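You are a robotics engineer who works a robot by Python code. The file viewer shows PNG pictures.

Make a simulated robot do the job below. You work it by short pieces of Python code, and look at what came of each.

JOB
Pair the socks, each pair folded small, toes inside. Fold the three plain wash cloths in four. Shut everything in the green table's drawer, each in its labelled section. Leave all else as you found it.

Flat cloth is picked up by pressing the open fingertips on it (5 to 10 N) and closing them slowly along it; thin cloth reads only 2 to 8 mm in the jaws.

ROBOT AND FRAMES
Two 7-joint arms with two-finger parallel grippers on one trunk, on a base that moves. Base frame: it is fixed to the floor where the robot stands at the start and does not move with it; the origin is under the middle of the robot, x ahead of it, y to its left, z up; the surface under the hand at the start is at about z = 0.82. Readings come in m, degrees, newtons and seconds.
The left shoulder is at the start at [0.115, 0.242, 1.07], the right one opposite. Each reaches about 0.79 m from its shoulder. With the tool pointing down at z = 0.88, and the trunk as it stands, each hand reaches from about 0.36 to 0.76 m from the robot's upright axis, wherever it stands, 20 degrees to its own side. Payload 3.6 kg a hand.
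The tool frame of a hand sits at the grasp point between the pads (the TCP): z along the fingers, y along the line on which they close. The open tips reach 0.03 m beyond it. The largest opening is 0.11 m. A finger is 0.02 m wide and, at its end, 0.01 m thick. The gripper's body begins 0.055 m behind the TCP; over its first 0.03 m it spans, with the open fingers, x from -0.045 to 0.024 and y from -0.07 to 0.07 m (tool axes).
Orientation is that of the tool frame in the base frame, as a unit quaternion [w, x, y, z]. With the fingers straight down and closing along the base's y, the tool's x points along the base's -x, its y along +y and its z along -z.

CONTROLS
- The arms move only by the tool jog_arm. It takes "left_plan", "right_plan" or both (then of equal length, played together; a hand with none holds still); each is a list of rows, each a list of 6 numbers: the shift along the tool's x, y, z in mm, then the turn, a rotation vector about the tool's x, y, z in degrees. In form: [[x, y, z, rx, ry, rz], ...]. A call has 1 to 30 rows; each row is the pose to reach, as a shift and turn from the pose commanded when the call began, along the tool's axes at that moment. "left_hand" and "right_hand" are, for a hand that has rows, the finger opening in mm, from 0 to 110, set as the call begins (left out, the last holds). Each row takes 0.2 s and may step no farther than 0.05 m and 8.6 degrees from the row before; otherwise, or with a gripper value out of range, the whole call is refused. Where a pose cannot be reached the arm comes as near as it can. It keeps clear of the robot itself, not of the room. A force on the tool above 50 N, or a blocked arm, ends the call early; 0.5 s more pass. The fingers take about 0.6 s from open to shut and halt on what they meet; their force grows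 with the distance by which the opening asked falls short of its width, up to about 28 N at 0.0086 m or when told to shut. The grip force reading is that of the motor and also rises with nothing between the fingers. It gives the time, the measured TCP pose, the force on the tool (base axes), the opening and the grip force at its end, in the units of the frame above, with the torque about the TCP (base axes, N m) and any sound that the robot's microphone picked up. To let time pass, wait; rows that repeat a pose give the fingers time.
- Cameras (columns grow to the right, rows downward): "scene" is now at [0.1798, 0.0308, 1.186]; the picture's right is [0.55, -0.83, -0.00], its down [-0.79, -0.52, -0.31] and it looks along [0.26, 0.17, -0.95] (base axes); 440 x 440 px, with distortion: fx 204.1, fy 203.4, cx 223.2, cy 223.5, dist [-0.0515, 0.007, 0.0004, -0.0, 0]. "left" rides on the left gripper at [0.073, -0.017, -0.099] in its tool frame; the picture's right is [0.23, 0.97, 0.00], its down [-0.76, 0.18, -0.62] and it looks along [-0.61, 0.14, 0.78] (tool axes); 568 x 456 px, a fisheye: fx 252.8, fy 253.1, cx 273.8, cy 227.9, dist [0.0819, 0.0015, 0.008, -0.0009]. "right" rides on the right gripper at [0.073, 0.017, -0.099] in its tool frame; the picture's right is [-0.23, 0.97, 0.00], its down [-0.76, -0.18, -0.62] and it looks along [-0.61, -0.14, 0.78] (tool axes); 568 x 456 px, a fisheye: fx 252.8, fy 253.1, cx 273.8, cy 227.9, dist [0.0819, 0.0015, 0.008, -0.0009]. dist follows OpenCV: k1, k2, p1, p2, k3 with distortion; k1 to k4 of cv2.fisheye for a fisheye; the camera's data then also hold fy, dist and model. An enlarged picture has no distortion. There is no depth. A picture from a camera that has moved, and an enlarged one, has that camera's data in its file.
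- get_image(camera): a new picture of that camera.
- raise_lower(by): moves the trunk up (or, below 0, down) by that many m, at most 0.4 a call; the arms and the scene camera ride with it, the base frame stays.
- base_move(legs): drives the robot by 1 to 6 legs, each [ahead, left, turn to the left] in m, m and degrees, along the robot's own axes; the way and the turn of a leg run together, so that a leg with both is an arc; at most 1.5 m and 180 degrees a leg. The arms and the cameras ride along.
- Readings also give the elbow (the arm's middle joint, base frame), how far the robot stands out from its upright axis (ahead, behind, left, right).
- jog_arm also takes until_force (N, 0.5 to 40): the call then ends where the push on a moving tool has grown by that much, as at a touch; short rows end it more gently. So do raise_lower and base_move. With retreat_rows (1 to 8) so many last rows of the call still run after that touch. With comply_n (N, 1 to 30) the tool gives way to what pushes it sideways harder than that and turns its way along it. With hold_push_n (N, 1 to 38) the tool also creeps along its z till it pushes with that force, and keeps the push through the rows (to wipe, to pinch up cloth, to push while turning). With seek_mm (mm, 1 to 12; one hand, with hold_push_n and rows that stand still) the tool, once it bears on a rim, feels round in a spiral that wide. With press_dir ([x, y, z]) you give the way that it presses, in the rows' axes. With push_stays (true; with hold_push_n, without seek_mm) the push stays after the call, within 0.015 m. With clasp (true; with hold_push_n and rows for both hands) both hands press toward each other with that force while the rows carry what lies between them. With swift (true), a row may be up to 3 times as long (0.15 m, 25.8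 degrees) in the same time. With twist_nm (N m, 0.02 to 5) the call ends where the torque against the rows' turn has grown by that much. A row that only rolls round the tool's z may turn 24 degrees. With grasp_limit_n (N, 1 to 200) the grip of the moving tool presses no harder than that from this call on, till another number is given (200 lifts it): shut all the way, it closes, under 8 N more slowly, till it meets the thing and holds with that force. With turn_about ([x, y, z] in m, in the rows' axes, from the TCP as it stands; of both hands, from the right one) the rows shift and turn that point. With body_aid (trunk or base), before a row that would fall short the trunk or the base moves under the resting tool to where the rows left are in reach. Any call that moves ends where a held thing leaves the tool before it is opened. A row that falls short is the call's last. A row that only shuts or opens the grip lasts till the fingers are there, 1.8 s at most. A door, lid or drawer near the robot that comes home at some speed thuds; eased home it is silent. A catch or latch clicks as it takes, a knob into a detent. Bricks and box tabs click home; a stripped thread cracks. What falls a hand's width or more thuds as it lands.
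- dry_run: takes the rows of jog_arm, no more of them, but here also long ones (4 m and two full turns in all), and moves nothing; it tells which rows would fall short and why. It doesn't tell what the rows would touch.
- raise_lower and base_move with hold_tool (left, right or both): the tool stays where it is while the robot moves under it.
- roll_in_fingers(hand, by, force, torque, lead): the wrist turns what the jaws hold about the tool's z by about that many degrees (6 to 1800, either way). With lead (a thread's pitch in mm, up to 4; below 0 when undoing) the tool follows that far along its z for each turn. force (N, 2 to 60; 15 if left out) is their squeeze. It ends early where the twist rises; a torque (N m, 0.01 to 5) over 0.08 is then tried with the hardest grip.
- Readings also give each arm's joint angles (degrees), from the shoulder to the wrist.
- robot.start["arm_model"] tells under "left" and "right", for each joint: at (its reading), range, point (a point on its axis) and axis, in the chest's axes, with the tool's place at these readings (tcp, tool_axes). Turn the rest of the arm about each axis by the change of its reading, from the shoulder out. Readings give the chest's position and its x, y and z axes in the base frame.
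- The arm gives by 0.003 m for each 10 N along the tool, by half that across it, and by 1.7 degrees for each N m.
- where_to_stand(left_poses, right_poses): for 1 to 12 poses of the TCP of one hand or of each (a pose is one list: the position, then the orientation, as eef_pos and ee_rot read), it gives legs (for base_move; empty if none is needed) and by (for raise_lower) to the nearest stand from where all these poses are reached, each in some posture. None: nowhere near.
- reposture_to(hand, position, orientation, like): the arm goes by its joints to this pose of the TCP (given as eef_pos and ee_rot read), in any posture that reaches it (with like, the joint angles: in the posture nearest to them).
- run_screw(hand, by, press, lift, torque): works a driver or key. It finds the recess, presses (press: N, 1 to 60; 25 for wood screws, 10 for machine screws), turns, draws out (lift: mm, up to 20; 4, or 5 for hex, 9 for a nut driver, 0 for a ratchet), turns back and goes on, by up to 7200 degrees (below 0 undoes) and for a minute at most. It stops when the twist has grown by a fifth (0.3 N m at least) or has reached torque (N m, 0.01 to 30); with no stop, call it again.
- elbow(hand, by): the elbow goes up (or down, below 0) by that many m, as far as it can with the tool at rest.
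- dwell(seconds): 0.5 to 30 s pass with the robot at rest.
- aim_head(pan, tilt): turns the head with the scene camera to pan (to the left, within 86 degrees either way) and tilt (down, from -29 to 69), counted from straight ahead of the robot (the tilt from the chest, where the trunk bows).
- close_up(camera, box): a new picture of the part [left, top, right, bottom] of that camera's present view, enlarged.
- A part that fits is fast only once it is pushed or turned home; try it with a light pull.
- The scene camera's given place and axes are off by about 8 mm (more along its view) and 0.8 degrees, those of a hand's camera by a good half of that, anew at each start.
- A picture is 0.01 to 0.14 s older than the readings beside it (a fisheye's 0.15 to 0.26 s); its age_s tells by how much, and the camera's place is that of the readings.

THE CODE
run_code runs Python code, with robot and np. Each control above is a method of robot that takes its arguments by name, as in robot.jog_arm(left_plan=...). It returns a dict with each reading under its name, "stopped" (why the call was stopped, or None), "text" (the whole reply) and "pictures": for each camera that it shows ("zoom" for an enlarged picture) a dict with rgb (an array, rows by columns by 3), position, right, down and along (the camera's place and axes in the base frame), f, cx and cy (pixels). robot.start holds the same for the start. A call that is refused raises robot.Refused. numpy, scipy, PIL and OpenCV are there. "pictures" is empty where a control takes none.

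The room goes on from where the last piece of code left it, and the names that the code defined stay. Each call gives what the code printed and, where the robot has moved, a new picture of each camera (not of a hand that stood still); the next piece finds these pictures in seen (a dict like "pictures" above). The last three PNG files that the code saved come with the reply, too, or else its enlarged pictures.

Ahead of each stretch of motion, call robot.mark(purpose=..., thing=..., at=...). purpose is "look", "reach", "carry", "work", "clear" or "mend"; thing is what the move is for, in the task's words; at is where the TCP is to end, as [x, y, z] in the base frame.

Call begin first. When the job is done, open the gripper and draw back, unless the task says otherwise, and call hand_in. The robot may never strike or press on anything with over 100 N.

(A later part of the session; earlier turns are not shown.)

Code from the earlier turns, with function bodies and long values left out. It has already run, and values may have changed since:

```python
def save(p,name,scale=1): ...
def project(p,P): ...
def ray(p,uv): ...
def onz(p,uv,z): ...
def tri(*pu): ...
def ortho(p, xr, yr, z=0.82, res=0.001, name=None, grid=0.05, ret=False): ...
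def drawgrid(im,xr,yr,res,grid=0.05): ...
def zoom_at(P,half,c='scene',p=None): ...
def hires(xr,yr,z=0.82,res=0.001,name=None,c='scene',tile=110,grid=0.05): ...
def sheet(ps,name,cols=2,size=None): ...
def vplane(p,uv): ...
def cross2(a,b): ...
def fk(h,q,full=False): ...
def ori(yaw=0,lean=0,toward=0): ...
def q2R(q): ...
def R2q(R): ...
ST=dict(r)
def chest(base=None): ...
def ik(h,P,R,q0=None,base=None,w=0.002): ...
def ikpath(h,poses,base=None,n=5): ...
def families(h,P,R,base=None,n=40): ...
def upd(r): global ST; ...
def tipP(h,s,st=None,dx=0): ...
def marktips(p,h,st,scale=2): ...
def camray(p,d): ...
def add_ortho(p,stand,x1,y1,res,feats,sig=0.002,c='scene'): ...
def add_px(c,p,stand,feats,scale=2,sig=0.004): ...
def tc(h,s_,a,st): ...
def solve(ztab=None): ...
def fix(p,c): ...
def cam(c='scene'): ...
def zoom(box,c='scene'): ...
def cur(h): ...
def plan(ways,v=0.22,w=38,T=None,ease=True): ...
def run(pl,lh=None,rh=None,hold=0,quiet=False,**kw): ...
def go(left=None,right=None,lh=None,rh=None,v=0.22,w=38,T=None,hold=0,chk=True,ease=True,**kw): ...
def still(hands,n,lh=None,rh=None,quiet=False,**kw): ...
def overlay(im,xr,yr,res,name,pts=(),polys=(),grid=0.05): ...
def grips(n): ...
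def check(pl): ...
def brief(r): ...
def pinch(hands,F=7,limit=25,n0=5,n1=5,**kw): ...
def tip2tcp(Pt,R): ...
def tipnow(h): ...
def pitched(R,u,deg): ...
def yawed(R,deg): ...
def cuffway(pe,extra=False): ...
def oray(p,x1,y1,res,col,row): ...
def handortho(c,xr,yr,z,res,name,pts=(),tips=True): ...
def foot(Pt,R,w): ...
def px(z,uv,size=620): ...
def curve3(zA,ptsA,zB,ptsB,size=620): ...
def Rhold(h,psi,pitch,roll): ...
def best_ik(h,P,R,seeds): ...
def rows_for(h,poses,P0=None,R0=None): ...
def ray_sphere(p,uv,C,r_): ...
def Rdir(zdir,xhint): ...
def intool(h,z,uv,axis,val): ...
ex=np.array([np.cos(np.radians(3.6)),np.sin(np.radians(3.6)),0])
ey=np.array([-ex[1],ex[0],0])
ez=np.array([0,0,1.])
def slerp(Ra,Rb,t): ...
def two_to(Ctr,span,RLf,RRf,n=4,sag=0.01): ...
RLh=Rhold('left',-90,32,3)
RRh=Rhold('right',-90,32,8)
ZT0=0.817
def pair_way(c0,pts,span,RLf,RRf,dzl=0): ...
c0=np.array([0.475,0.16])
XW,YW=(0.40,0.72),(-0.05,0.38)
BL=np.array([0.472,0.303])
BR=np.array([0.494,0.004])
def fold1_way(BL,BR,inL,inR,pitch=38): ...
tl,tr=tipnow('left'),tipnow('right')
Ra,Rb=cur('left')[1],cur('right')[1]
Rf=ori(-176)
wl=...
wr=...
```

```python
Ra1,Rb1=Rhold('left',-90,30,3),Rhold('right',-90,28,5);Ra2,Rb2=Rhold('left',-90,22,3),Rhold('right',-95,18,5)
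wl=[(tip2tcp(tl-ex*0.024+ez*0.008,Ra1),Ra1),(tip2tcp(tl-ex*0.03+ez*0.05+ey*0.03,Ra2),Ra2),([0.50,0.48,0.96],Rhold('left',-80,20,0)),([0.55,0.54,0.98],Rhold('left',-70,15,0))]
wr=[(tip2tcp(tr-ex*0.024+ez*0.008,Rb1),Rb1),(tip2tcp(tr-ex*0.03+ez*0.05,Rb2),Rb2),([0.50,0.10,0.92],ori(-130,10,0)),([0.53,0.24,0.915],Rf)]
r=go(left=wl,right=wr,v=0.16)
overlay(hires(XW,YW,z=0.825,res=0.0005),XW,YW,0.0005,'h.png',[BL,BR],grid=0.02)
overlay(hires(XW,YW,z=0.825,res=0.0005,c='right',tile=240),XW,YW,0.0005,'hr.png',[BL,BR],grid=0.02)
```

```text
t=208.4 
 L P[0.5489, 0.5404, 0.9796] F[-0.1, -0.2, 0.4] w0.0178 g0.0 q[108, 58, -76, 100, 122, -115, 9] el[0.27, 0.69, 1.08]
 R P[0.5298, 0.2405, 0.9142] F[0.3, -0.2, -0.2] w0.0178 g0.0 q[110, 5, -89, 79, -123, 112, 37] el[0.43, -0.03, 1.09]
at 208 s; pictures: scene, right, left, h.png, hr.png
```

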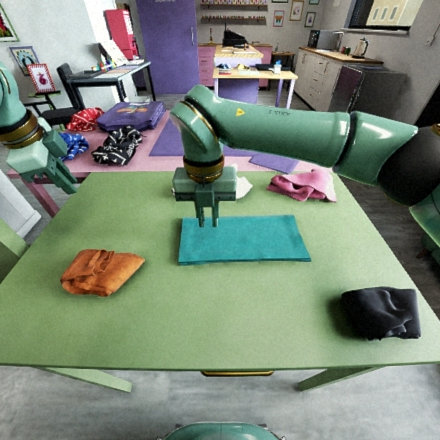

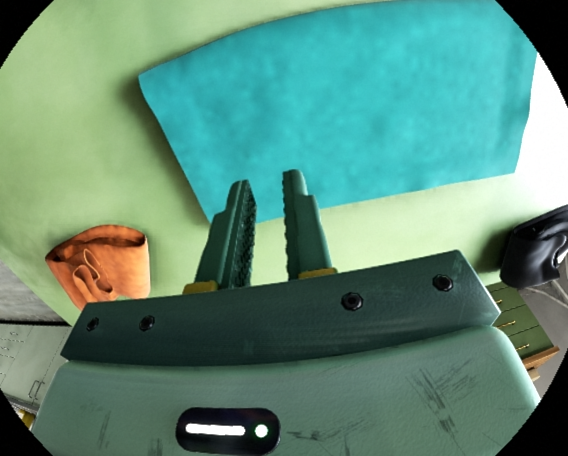

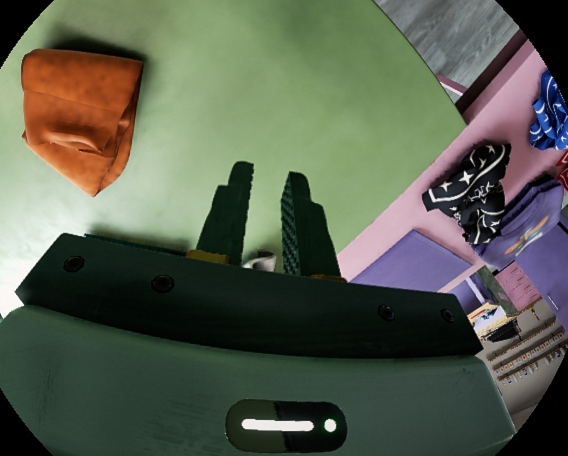

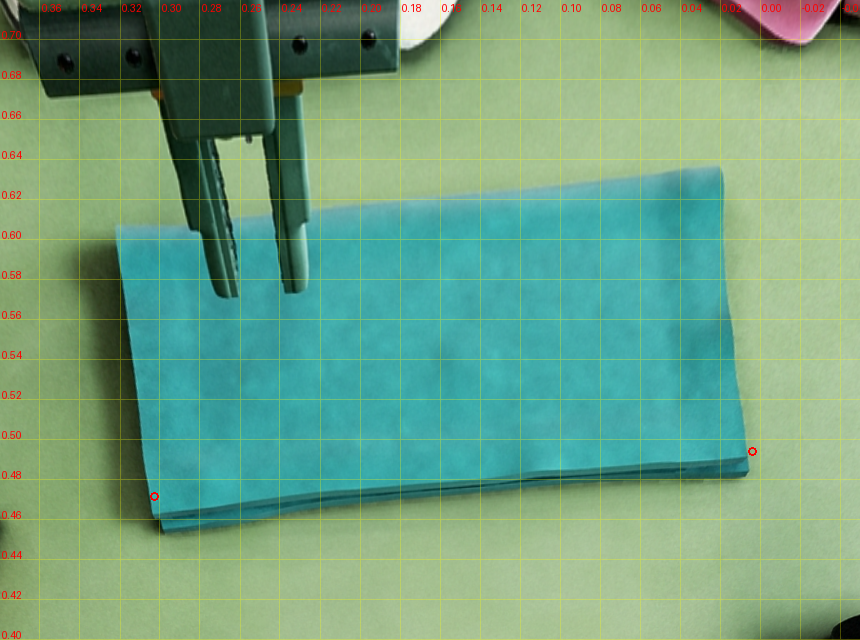

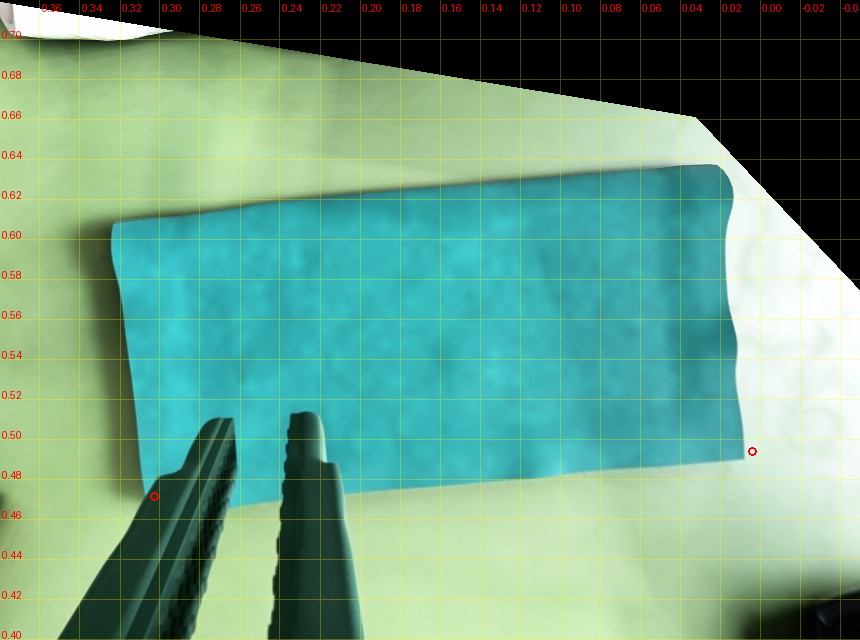

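```python
ua=np.array([0.096,-0.995]);El=np.array([0.529,0.3135]);Er=np.array([0.557,0.013])
Rf=ori(-180+5.5);Re=pitched(Rf,ua,-8);pt=El+ua*0.018
robot.mark(purpose='reach',thing='teal wash cloth, left end',at=[*pt,0.852])
r=go(right=[(tip2tcp([*pt,0.86],Re),Re),(tip2tcp([*pt,0.829],Re),Re)],rh=44,v=0.12,quiet=True)
robot.mark(purpose='work',thing='teal wash cloth, pinch both layers',at=[*pt,0.852])
r=pinch(['right'],F=7)
p=cam();sheet([zoom([150,40,390,280],'right'),zoom_at([*pt,0.83],40,p=p)],'z.png',size=620)
```

```text
pressed [([0.5302, 0.2986, 0.8534], [1.5, 1.4, 6.2])]
t=213.7 
 L P[0.5485, 0.5405, 0.9798] F[-0.3, -0.2, 0.1] w0.0178 g0.0 q[108, 58, -76, 101, 122, -115, 9] el[0.27, 0.69, 1.08]
 R P[0.5304, 0.2976, 0.854] F[0.9, -0.7, 8.2] w0.0067 g23.3 q[106, -12, -98, 58, -124, 111, 32] el[0.42, 0.06, 1.07]
at 214 s; pictures: scene, right, z.png
```

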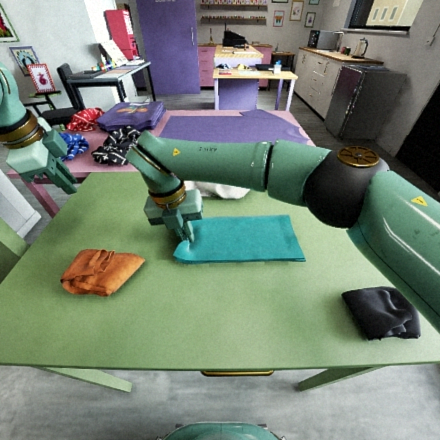

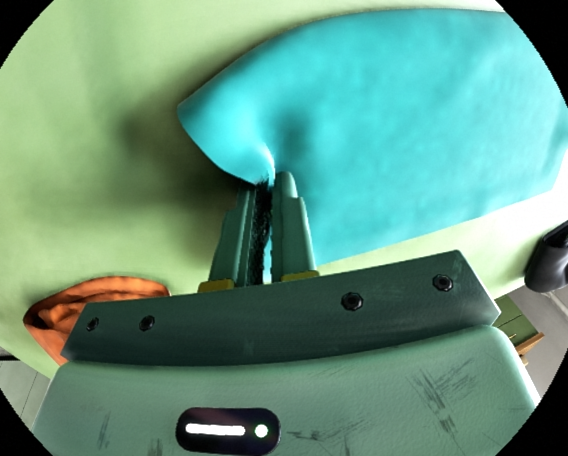

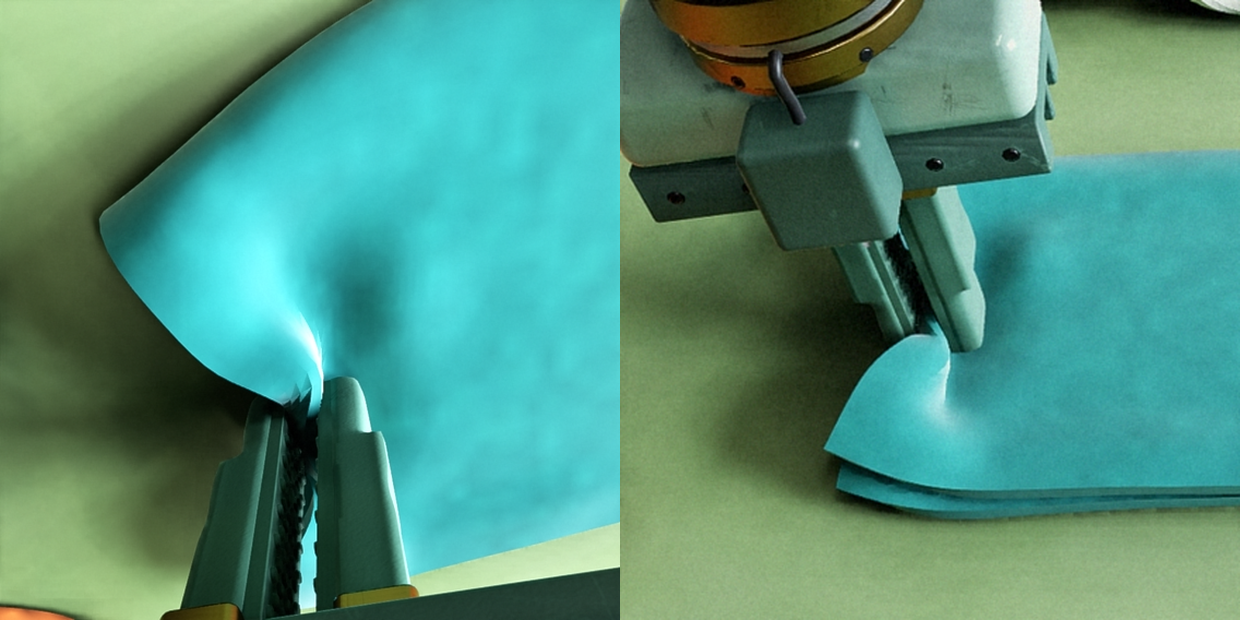

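```python
overlay(hires(XW,YW,z=0.825,res=0.0008),XW,YW,0.0008,'h0.png',[Er+[-0.002,0.018]],grid=0.02)
def fold2_way(h,Rb,ua,Q,pe=44,hend=0.024):
    t0=tipnow(h);d=Q-t0[:2];rad=np.linalg.norm(d)/2;way=[]
    for f,hh,k in[(0.04,0.32,0.0),(0.22,0.76,0.25),(0.5,0.92,0.55),(0.8,0.70,0.85),(0.95,0.38,1.0),(1.0,None,1.0)]:
        R=pitched(Rb,ua,pe*k);z=ZT0+hend if hh is None else t0[2]+rad*hh
        way.append((tip2tcp(np.r_[t0[:2]+d*f,z],R),R))
    return way
Q=Er+np.array([-0.002,0.018])-ua*0.043
way=fold2_way('right',Rf,ua,Q)
robot.mark(purpose='work',thing='teal wash cloth, second fold',at=way[-1][0].tolist())
r=go(right=way,v=0.11,w=30)
p=cam();sheet([zoom([110,0,450,340],'right'),zoom_at([0.54,0.11,0.83],55,p=p)],'z.png',size=620)
overlay(hires(XW,YW,z=0.825,res=0.0005),XW,YW,0.0005,'h.png',[Er+[-0.002,0.018]],grid=0.02)
```

```text
t=217.6 
 L P[0.5487, 0.5405, 0.9796] F[0.0, 0.3, -0.5] w0.0178 g0.0 q[108, 58, -76, 101, 122, -115, 9] el[0.27, 0.69, 1.08]
 R P[0.5529, 0.0531, 0.8589] F[0.1, 0.1, 1.1] w0.0050 g22.4 q[76, 49, -62, 95, -96, 82, 10] el[0.34, -0.26, 0.97]
at 218 s; pictures: scene, right, h0.png, z.png, h.png
```

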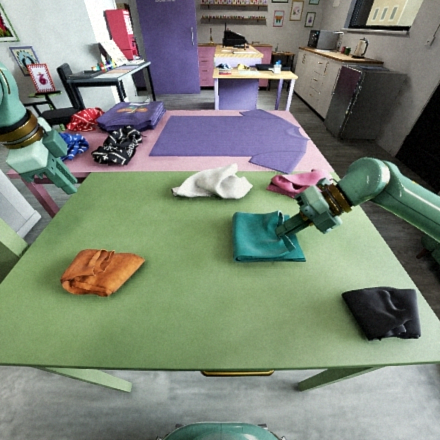

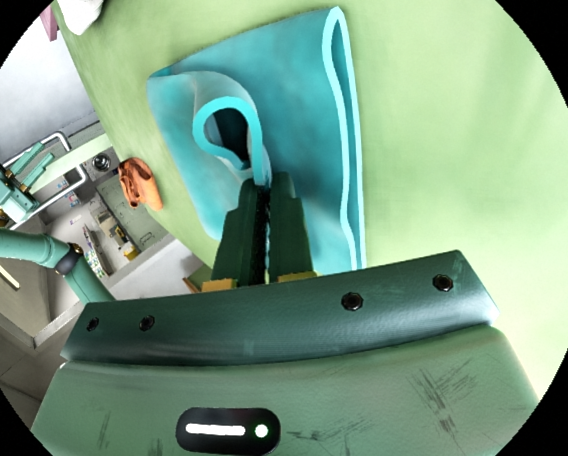

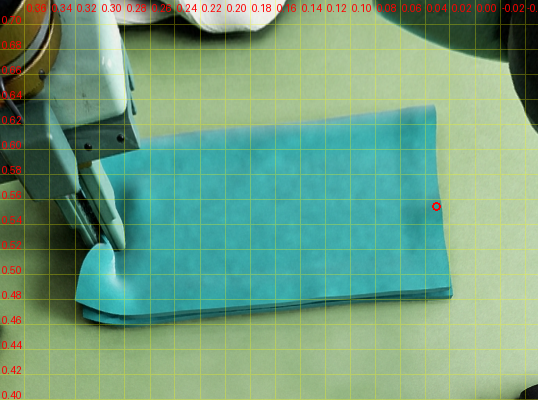

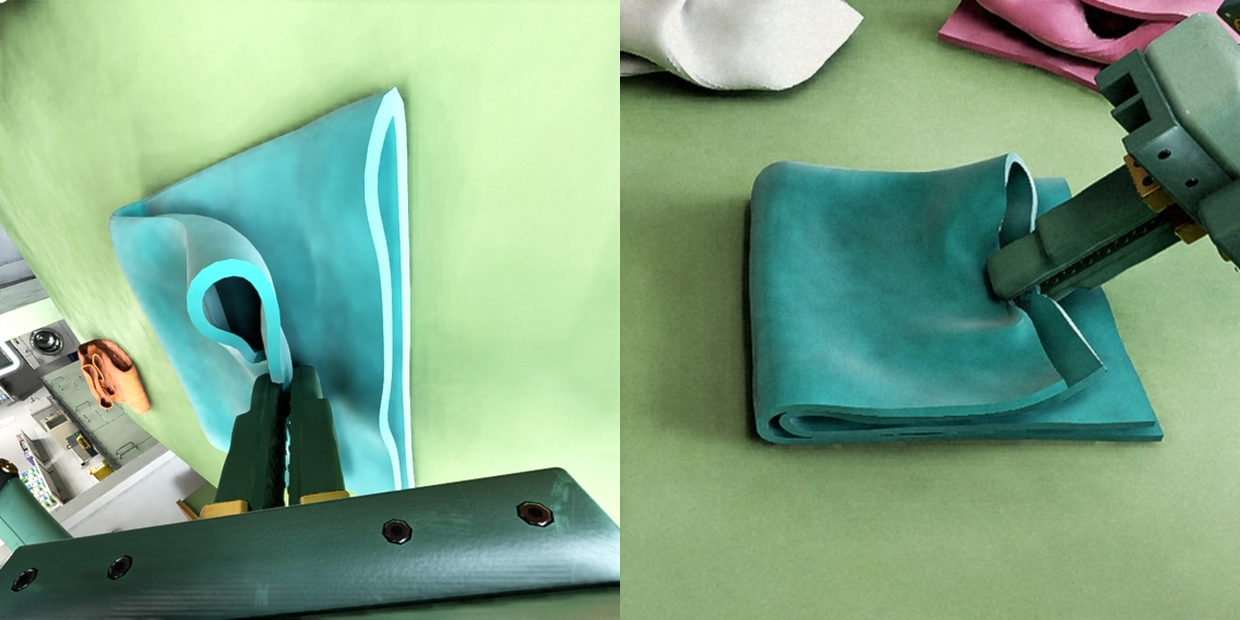

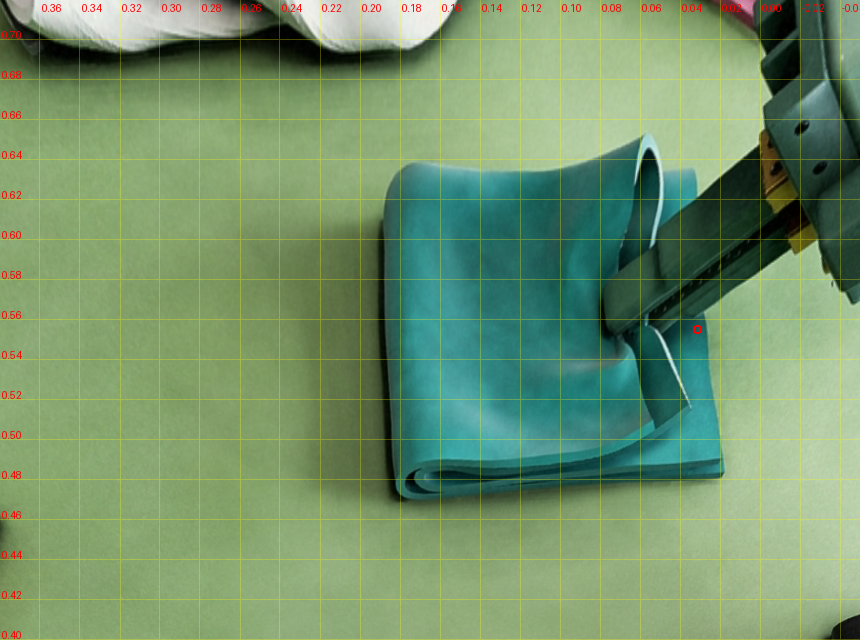

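```python
t1=tipnow('right');R=cur('right')[1];u3a=np.r_[ua,0]
r=go(right=[(tip2tcp(t1+u3a*0.006+ez*0.004,R),R),(tip2tcp(t1+u3a*0.017+ez*0.003,R),R)],v=0.04,quiet=True)
robot.mark(purpose='clear',thing='teal wash cloth',at=[0.55,0.0,0.91])
r=still(['right'],1,rh=22,quiet=True)
t1=tipnow('right');R1=pitched(Rf,ua,35);R2=pitched(Rf,ua,15)
r=go(right=[(tip2tcp(t1+u3a*0.03+ez*0.006,R),R),(tip2tcp(t1+u3a*0.04+ez*0.04,R1),R1),(tip2tcp(t1+u3a*0.01+ez*0.07,R2),R2)],v=0.1,w=30)
p=cam();sheet([zoom([60,0,400,340],'right'),zoom_at([0.54,0.11,0.83],55,p=p)],'z.png',size=620)
overlay(hires(XW,YW,z=0.83,res=0.0005),XW,YW,0.0005,'h.png',grid=0.02)
```

```text
t=221.6 
 L P[0.5488, 0.5401, 0.9797] F[-0.1, 0.5, -0.3] w0.0178 g0.1 q[108, 58, -76, 101, 122, -115, 10] el[0.27, 0.69, 1.08]
 R P[0.5542, 0.0394, 0.9396] F[0.2, 0.1, 0.0] w0.0221 g0.1 q[103, 43, -76, 97, -117, 110, 18] el[0.38, -0.23, 1.06]
at 222 s; pictures: scene, right, z.png, h.png
```

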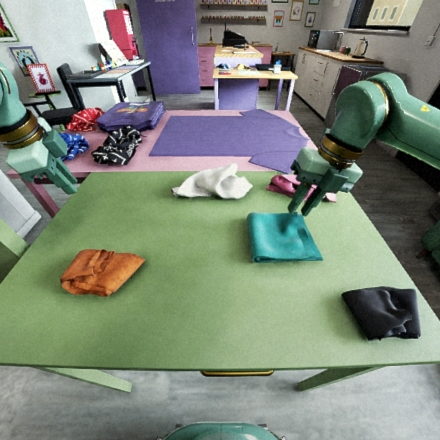

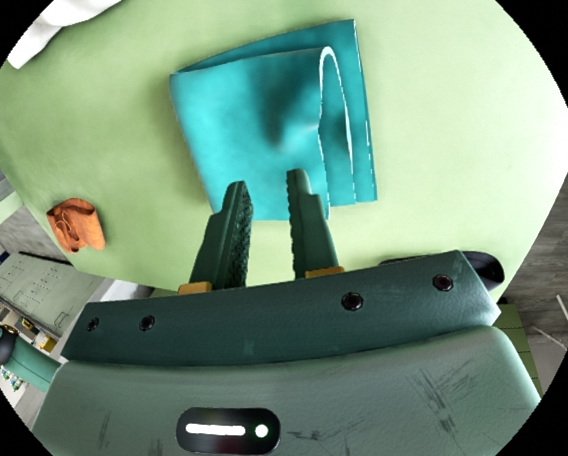

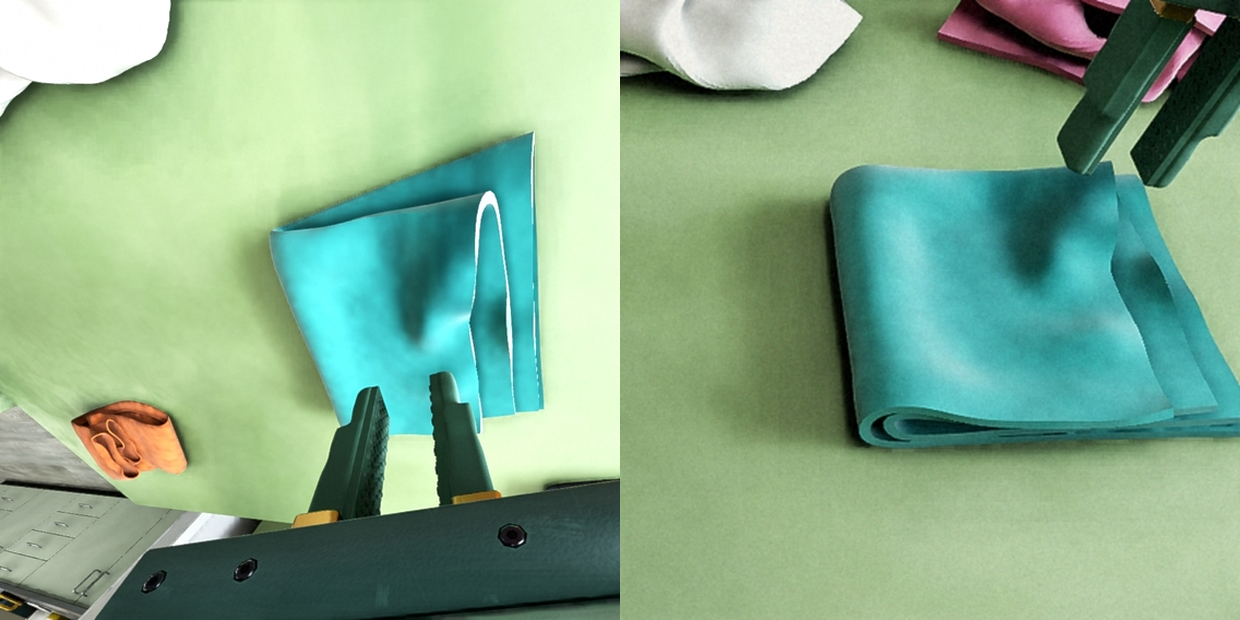

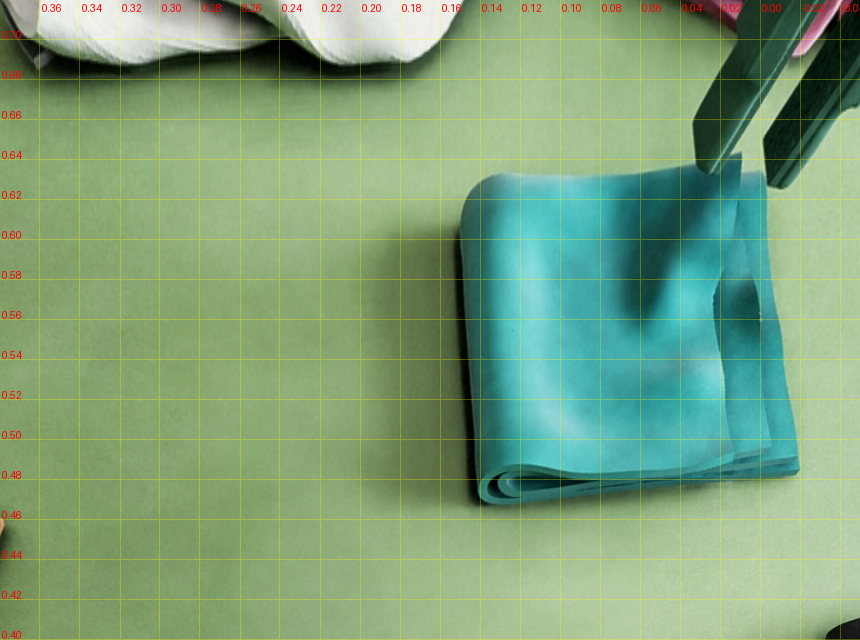

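```python
Rs=ori(-176)
robot.mark(purpose='reach',thing='teal wash cloth, folded',at=[0.558,0.075,0.863])
r=go(right=[([0.558,0.073,0.90],Rs),([0.558,0.075,0.874],Rs)],rh=56,v=0.12,quiet=True)
r=go(right=[([0.558,0.075,0.855],Rs)],v=0.025,until_force=3,ease=False)
z0=ST['right_eef_pos'][2]
robot.mark(purpose='carry',thing='teal wash cloth, slide to the front',at=[0.362,0.275,z0])
r=go(right=[([0.362,0.275,z0-0.0005],yawed(Rs,-2))],v=0.11,hold_push_n=3)
save(zoom([60,0,480,340],'right'),'z.png',1.5)
```

```text
t=224.2 
 L P[0.5487, 0.5404, 0.9795] F[-0.5, 0.7, -0.2] w0.0178 g0.1 q[108, 58, -76, 101, 122, -115, 9] el[0.27, 0.69, 1.08]
 R P[0.5579, 0.0757, 0.8658] F[0.6, -0.2, 2.5] w0.0561 g0.0 q[102, 32, -88, 94, -129, 110, 26] el[0.41, -0.17, 1.05]
 STOPPED: stopped in row 4 (right hand): the force on the tool changed by as much as was asked; the commanded pose now lies on the row's line, as far along as the tool got
 stopped in row 4 (right hand): the force on the tool changed by as much as was asked; the commanded pose now lies on the row's line, as far along as the tool got
t=227.7 
 L P[0.5488, 0.5403, 0.9796] F[-0.4, 0.6, -0.3] w0.0178 g0.1 q[108, 58, -76, 101, 122, -115, 10] el[0.27, 0.69, 1.08]
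 R P[0.3631, 0.2752, 0.8651] F[1.3, -1.6, 3.2] w0.0561 g0.1 q[98, 0, -86, 106, -136, 118, 68] el[0.43, -0.0, 1.03]
at 228 s; pictures: scene, right, z.png
```

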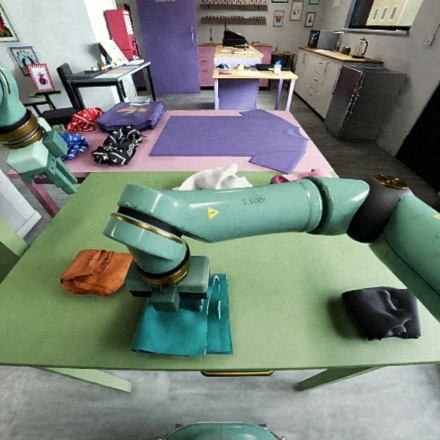

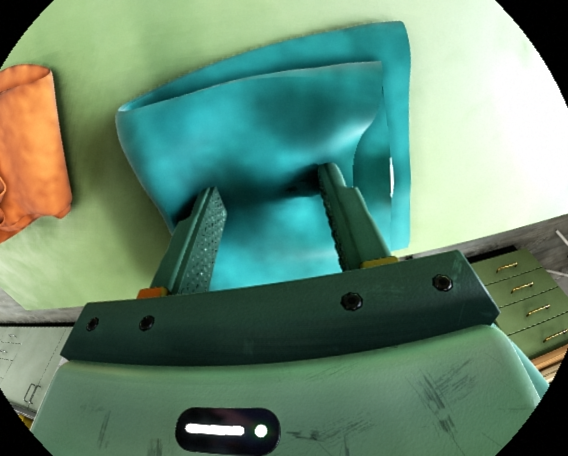

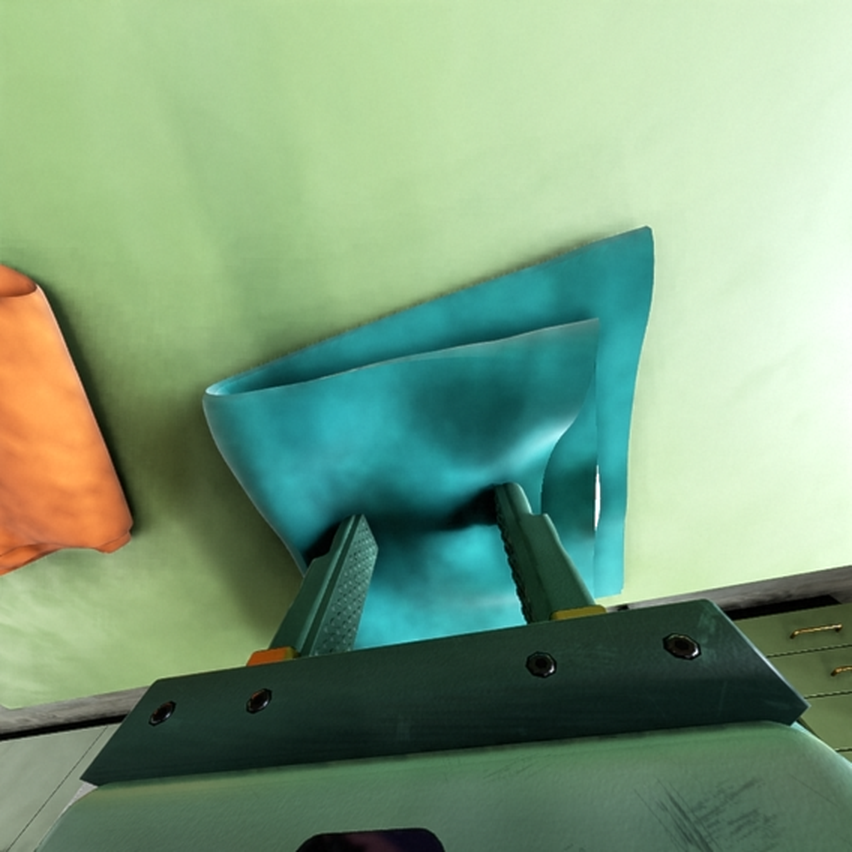

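```python
P,R=cur('right');Rk=ori(-178,8,0)
robot.mark(purpose='reach',thing='pink wash cloth, corner',at=[0.70,-0.11,0.86])
r=go(right=[(P+[0.005,-0.005,0.05],R),([0.55,0.05,0.95],ori(-178,4,0)),(tip2tcp([0.70,-0.105,0.915],Rk),Rk)],rh=36,v=0.2)
p=cam();zs=zoom_at([0.76,-0.05,0.84],40,p=p);zr=zoom([30,0,420,300],'right')
sheet([zs,zr],'z.png',size=700)
xr,yr=(0.26,0.47),(0.15,0.40);overlay(hires(xr,yr,z=0.83,res=0.0004),xr,yr,0.0004,'h.png',grid=0.02)
```

```text
t=231.4 
 L P[0.5488, 0.5404, 0.9796] F[-0.3, 0.2, -0.3] w0.0178 g0.0 q[108, 58, -76, 101, 122, -115, 9] el[0.26, 0.69, 1.09]
 R P[0.6954, -0.1055, 0.9405] F[-0.1, 0.4, -0.5] w0.0351 g0.1 q[112, 37, -91, 58, -124, 107, -11] el[0.4, -0.2, 1.1]
at 231 s; pictures: scene, right, z.png, h.png
```

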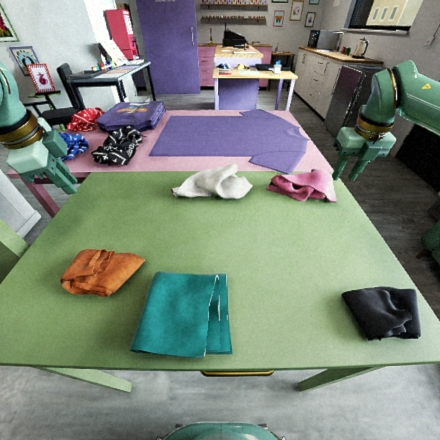

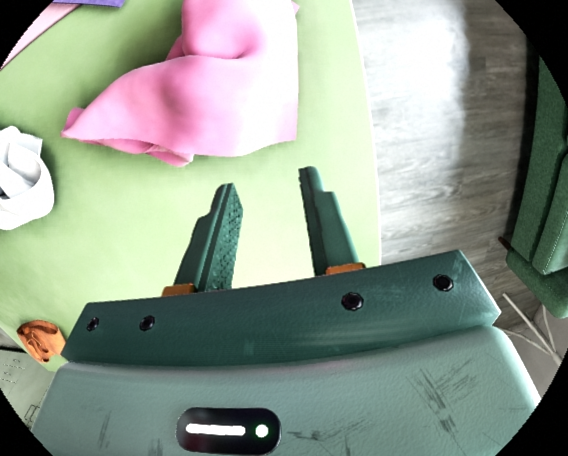

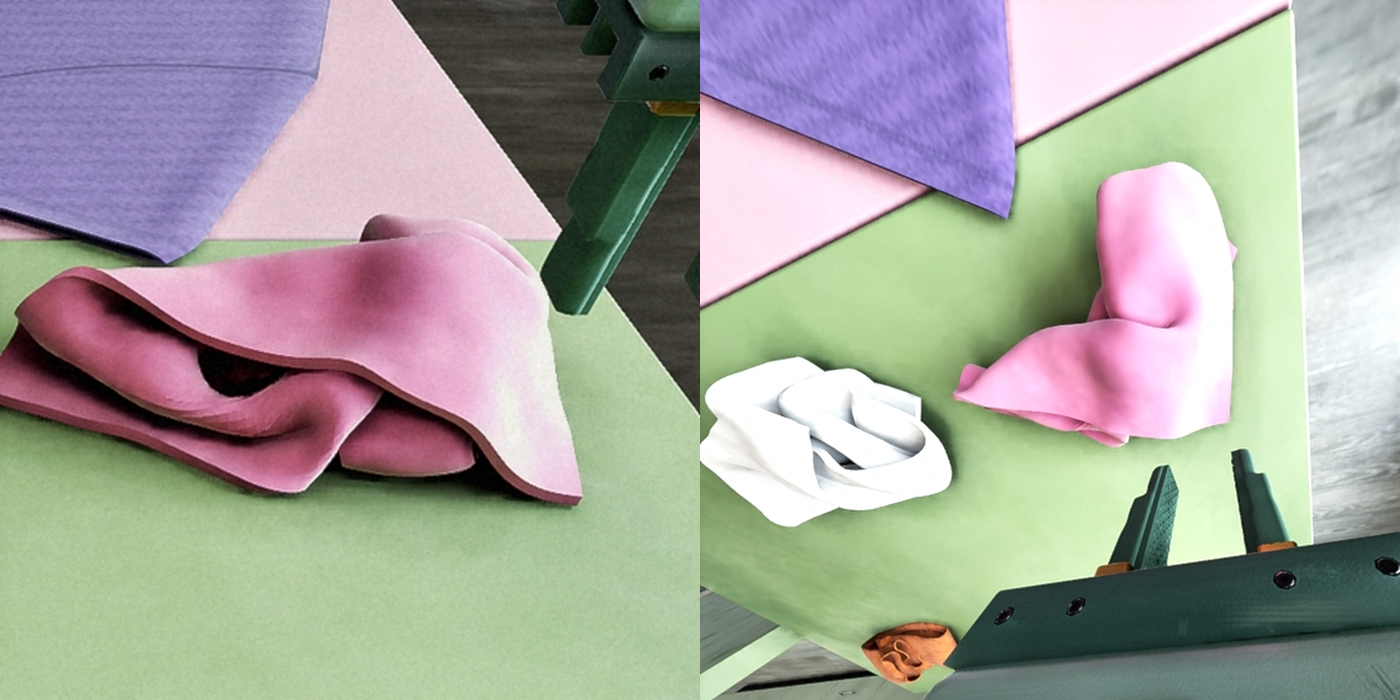

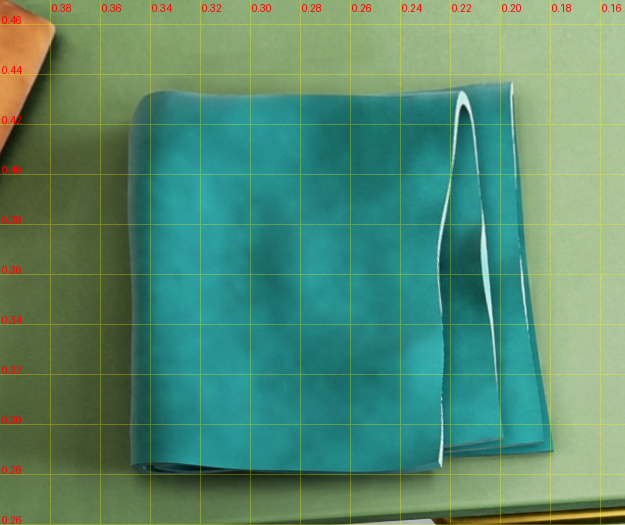

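```python
C1,e=tri((zs,px(zs,(581,498),700)),(zr,px(zr,(529,421),700)));print(C1,e)
EA=curve3(zs,[(550,492),(515,475),(480,435),(440,405),(380,375)],zr,[(529,421),(505,427),(475,436),(445,438),(410,435),(380,425),(340,412)],700)
EB=curve3(zr,[(531,395),(532,360),(532,320)],zs,[(581,498),(572,440),(560,380),(548,320),(545,280)],700)
print('under fold',onz(zs,[px(zs,(473,466),700)],0.82))
```

```text
[ 0.7083 -0.1256  0.8199] [0.0006754465292033252, 0.0006757701865800665]
(550, 492) [ 0.7084 -0.1146  0.8219] 0.0001
(515, 475) [ 0.7089 -0.1004  0.8283] 0.0001
(480, 435) [ 0.7101 -0.0827  0.8442] 0.0001
(440, 405) [ 0.7135 -0.0666  0.8538] 0.0002
(380, 375) [ 0.7199 -0.0455  0.8608] 0.0002
(531, 395) [ 0.7296 -0.1296  0.8231] 0.0
(532, 360) [ 0.7541 -0.1336  0.8254] 0.0001
(532, 320) [ 0.778  -0.1366  0.8286] 0.0001
under fold [[ 0.724  -0.0929  0.82  ]]
at 231 s; pictures: none, as the robot has not moved
```

```python
uin_=np.array([0.17,0.985]);ub=np.array([0.985,-0.17])
pt=C1[:2]+ub*0.011+uin_*0.011
Rb=ori(-190,4,-10);Re=pitched(Rb,uin_,-4)
r=go(right=[(tip2tcp([*pt,0.86],Re),Re),(tip2tcp([*pt,0.826],Re),Re)],rh=30,v=0.12,quiet=True)
za=zoom([170,60,390,280],'right')
robot.mark(purpose='work',thing='pink wash cloth, pinch the corner',at=[*pt,0.85])
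r=pinch(['right'],F=6,n1=4)
p=cam();sheet([za,zoom([170,60,390,280],'right'),zoom_at(C1,22,p=p)],'z.png',cols=3,size=480)
```

```text
pressed [([0.72, -0.1176, 0.8568], [-0.9, -0.7, 5.5])]
t=236.4 
 L P[0.5484, 0.5406, 0.9797] F[-0.1, 0.1, 0.1] w0.0178 g0.1 q[108, 58, -76, 101, 122, -115, 9] el[0.27, 0.69, 1.08]
 R P[0.7202, -0.118, 0.8529] F[-0.9, 0.2, 5.3] w0.0000 g17.5 q[102, 29, -87, 38, -121, 99, -8] el[0.42, -0.16, 1.05]
at 236 s; pictures: scene, right, z.png
```

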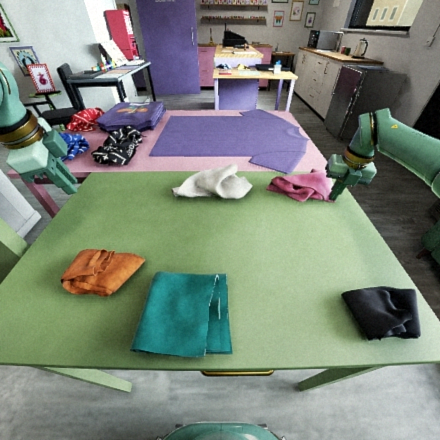

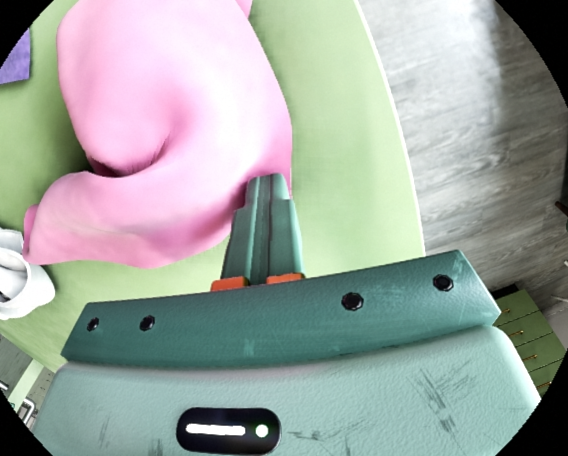

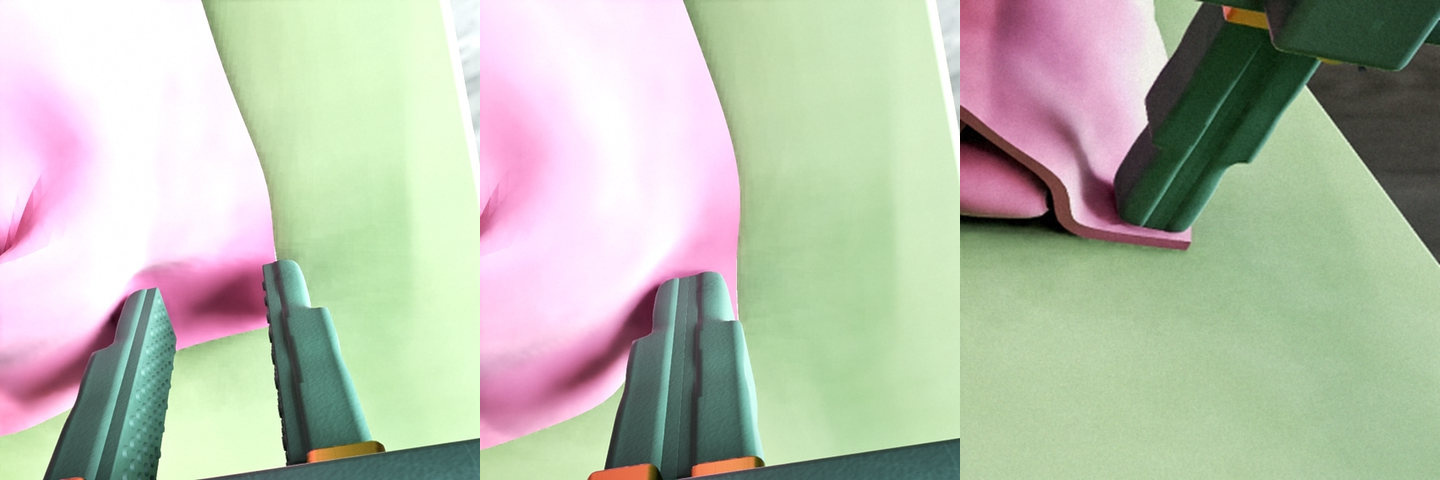

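```python
P,R=cur('right');dv=np.array([-0.045,-0.018,0])
robot.mark(purpose='mend',thing='pink wash cloth, corner',at=(P+dv).tolist())
r=go(right=[(P+dv-ez*0.0005,R)],v=0.07,hold_push_n=4)
P,R=cur('right')
r=go(right=[(P+ez*0.03,R)],v=0.1,quiet=True)
r=still(['right'],1,rh=36,quiet=True)
p=cam();zs=zoom_at(C1+dv+[0.01,0.02,0],25,p=p);zr=zoom([130,0,410,280],'right')
sheet([zs,zr],'z.png',size=620)
```

```text
t=237.9 
 L P[0.5486, 0.5407, 0.9795] F[0.0, -0.1, 0.2] w0.0178 g0.1 q[108, 58, -76, 100, 122, -115, 9] el[0.27, 0.69, 1.08]
 R P[0.6756, -0.1351, 0.8529] F[2.5, 0.9, 6.4] w0.0000 g17.4 q[101, 43, -87, 62, -122, 99, 2] el[0.38, -0.23, 1.05]
at 240 s; pictures: scene, right, z.png
```

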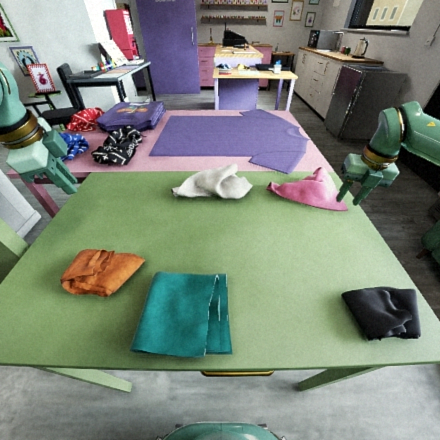

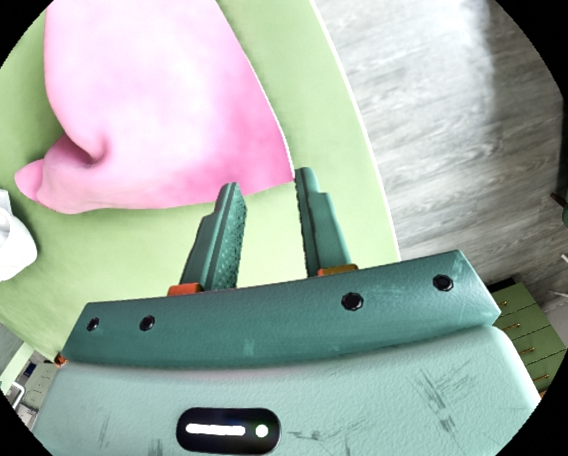

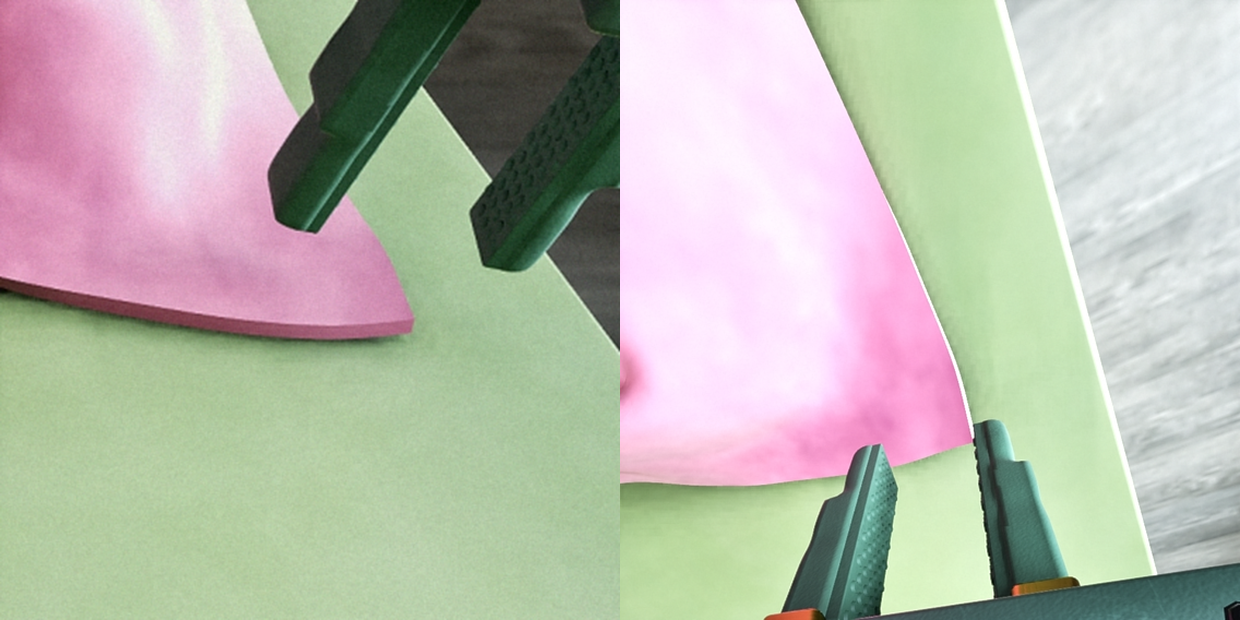

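```python
C1,e=tri((zs,px(zs,(413,320))),(zr,px(zr,(352,441))));print(C1,e)
b=onz(zr,[px(zr,(334,360)),px(zr,(305,290))],0.822);a=onz(zs,[px(zs,(300,325)),px(zs,(200,315))],0.822);print(b,a)
ub=(b[0,:2]-C1[:2]);ub/=np.linalg.norm(ub);uin_=np.array([-ub[1],ub[0]]);print(ub)
pt=C1[:2]+ub*0.011+uin_*0.014
Rb=ori(-180+np.degrees(np.arctan2(ub[1],ub[0])));Re=pitched(Rb,uin_,-5)
r=go(right=[(tip2tcp([*pt,0.827],Re),Re)],v=0.08,quiet=True)
za=zoom([170,60,390,280],'right')
robot.mark(purpose='work',thing='pink wash cloth, pinch the corner',at=[*pt,0.85])
r=pinch(['right'],F=7,n1=4)
p=cam();sheet([za,zoom([170,60,390,280],'right'),zoom_at(C1,22,p=p)],'z.png',cols=3,size=480)
```

```text
[ 0.6696 -0.1443  0.8236] [0.0007503000777276855, 0.0007503064145454872]
[[ 0.7017 -0.1484  0.822 ]
 [ 0.7261 -0.1477  0.822 ]] [[ 0.6675 -0.1183  0.822 ]
 [ 0.6697 -0.0951  0.822 ]]
[ 0.9922 -0.125 ]
pressed [([0.6819, -0.1339, 0.8516], [1.5, -1.0, 6.6])]
t=244.0 
 L P[0.5484, 0.5409, 0.9797] F[0.0, 0.2, -0.1] w0.0178 g0.1 q[108, 58, -76, 101, 122, -115, 9] el[0.26, 0.69, 1.08]
 R P[0.6813, -0.1328, 0.8518] F[0.7, 0.4, 7.0] w0.0046 g22.9 q[102, 39, -88, 53, -119, 103, -8] el[0.4, -0.21, 1.05]
at 244 s; pictures: scene, right, z.png
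```

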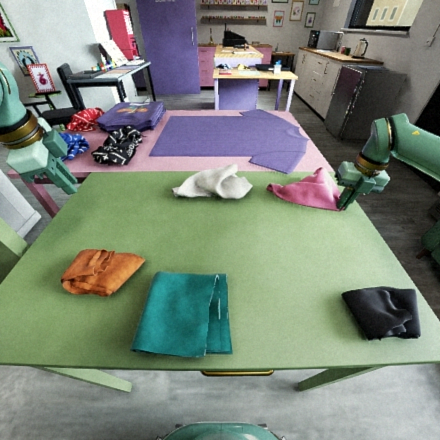

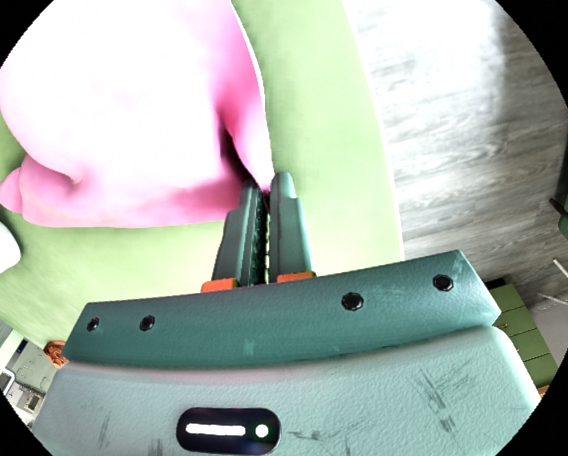

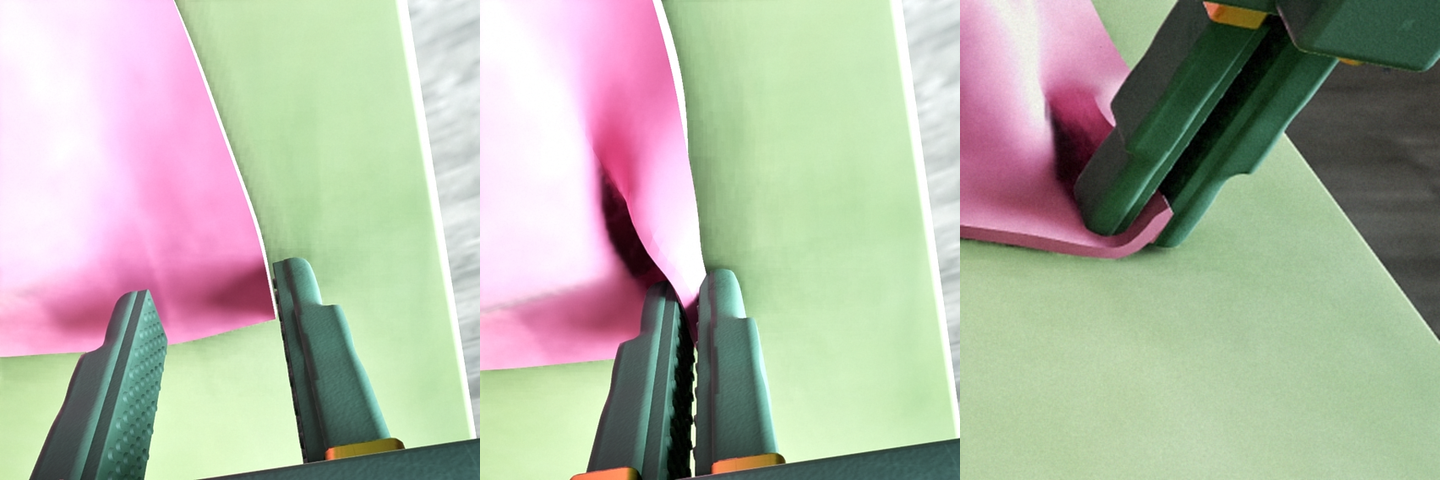

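```python
R1=ori(-160,10,0);R2=Rhold('right',-115,28,5);R3=yawed(Rhold('right',-90,50,0),50)
wr=[(tip2tcp([0.635,-0.09,0.96],R1),R1),(tip2tcp([0.60,-0.01,1.12],R2),R2),(tip2tcp([0.585,0.09,1.27],R3),R3)]
Rl=cur('left')[1];Ra=Rdir([0.25,-0.9,-0.3],[0,0,-1])
wl=[(cur('left')[0]+(tip2tcp([0.53,0.29,1.02],Ra)-cur('left')[0])*t,slerp(Rl,Ra,t)) for t in(0.3,0.65,1)]
robot.mark(purpose='work',thing='pink wash cloth, lift to open it',at=wr[-1][0].tolist())
r=go(left=wl,right=wr,v=0.16)
upd(robot.aim_head(pan=-5,tilt=28))
```

```text
t=249.1 
 L P[0.5223, 0.317, 1.029] F[-0.7, 0.6, -0.7] w0.0178 g0.0 q[78, 53, -52, 112, 130, -53, -21] el[0.27, 0.68, 0.99]
 R P[0.5753, 0.0743, 1.2844] F[0.4, 0.3, -0.2] w0.0044 g22.5 q[138, 38, -72, 80, -99, 96, -115] el[0.35, -0.21, 1.22]
at 250 s; pictures: scene, right, left
```

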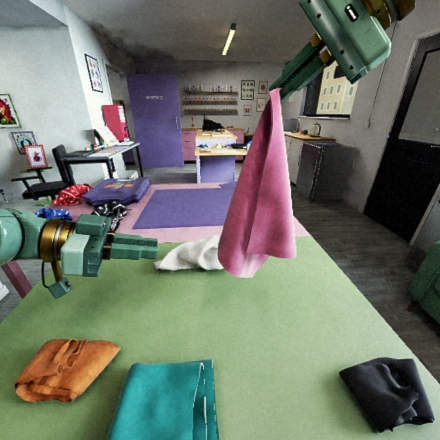

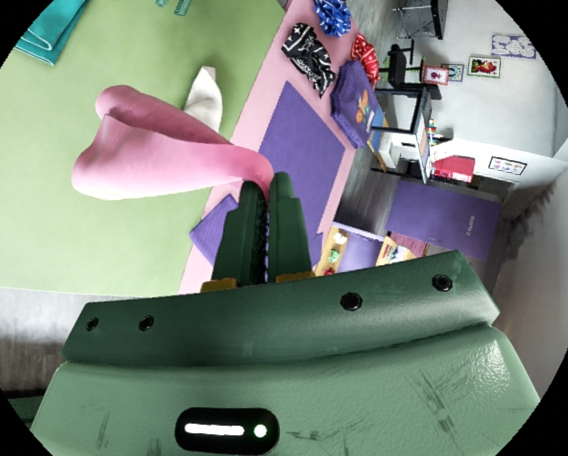

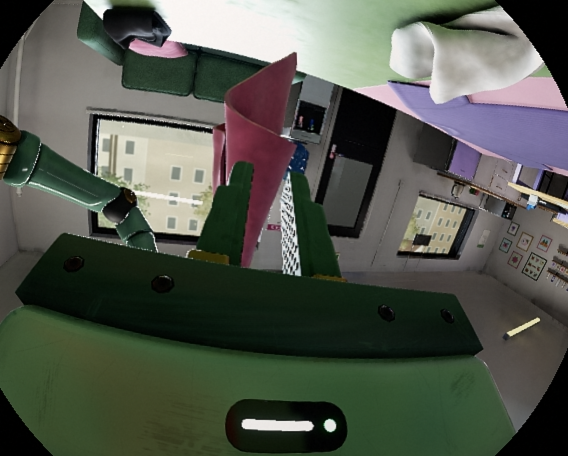

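```python
p=cam();zs=zoom_at([0.585,0.09,1.05],110,p=p);zl=zoom([100,0,450,350],'left');zr=zoom([0,0,400,400],'right')
save(zs,'a.png',2);sheet([zl,zr],'z.png',size=700)
```

```text
at 253 s; pictures: a.png, z.png
```

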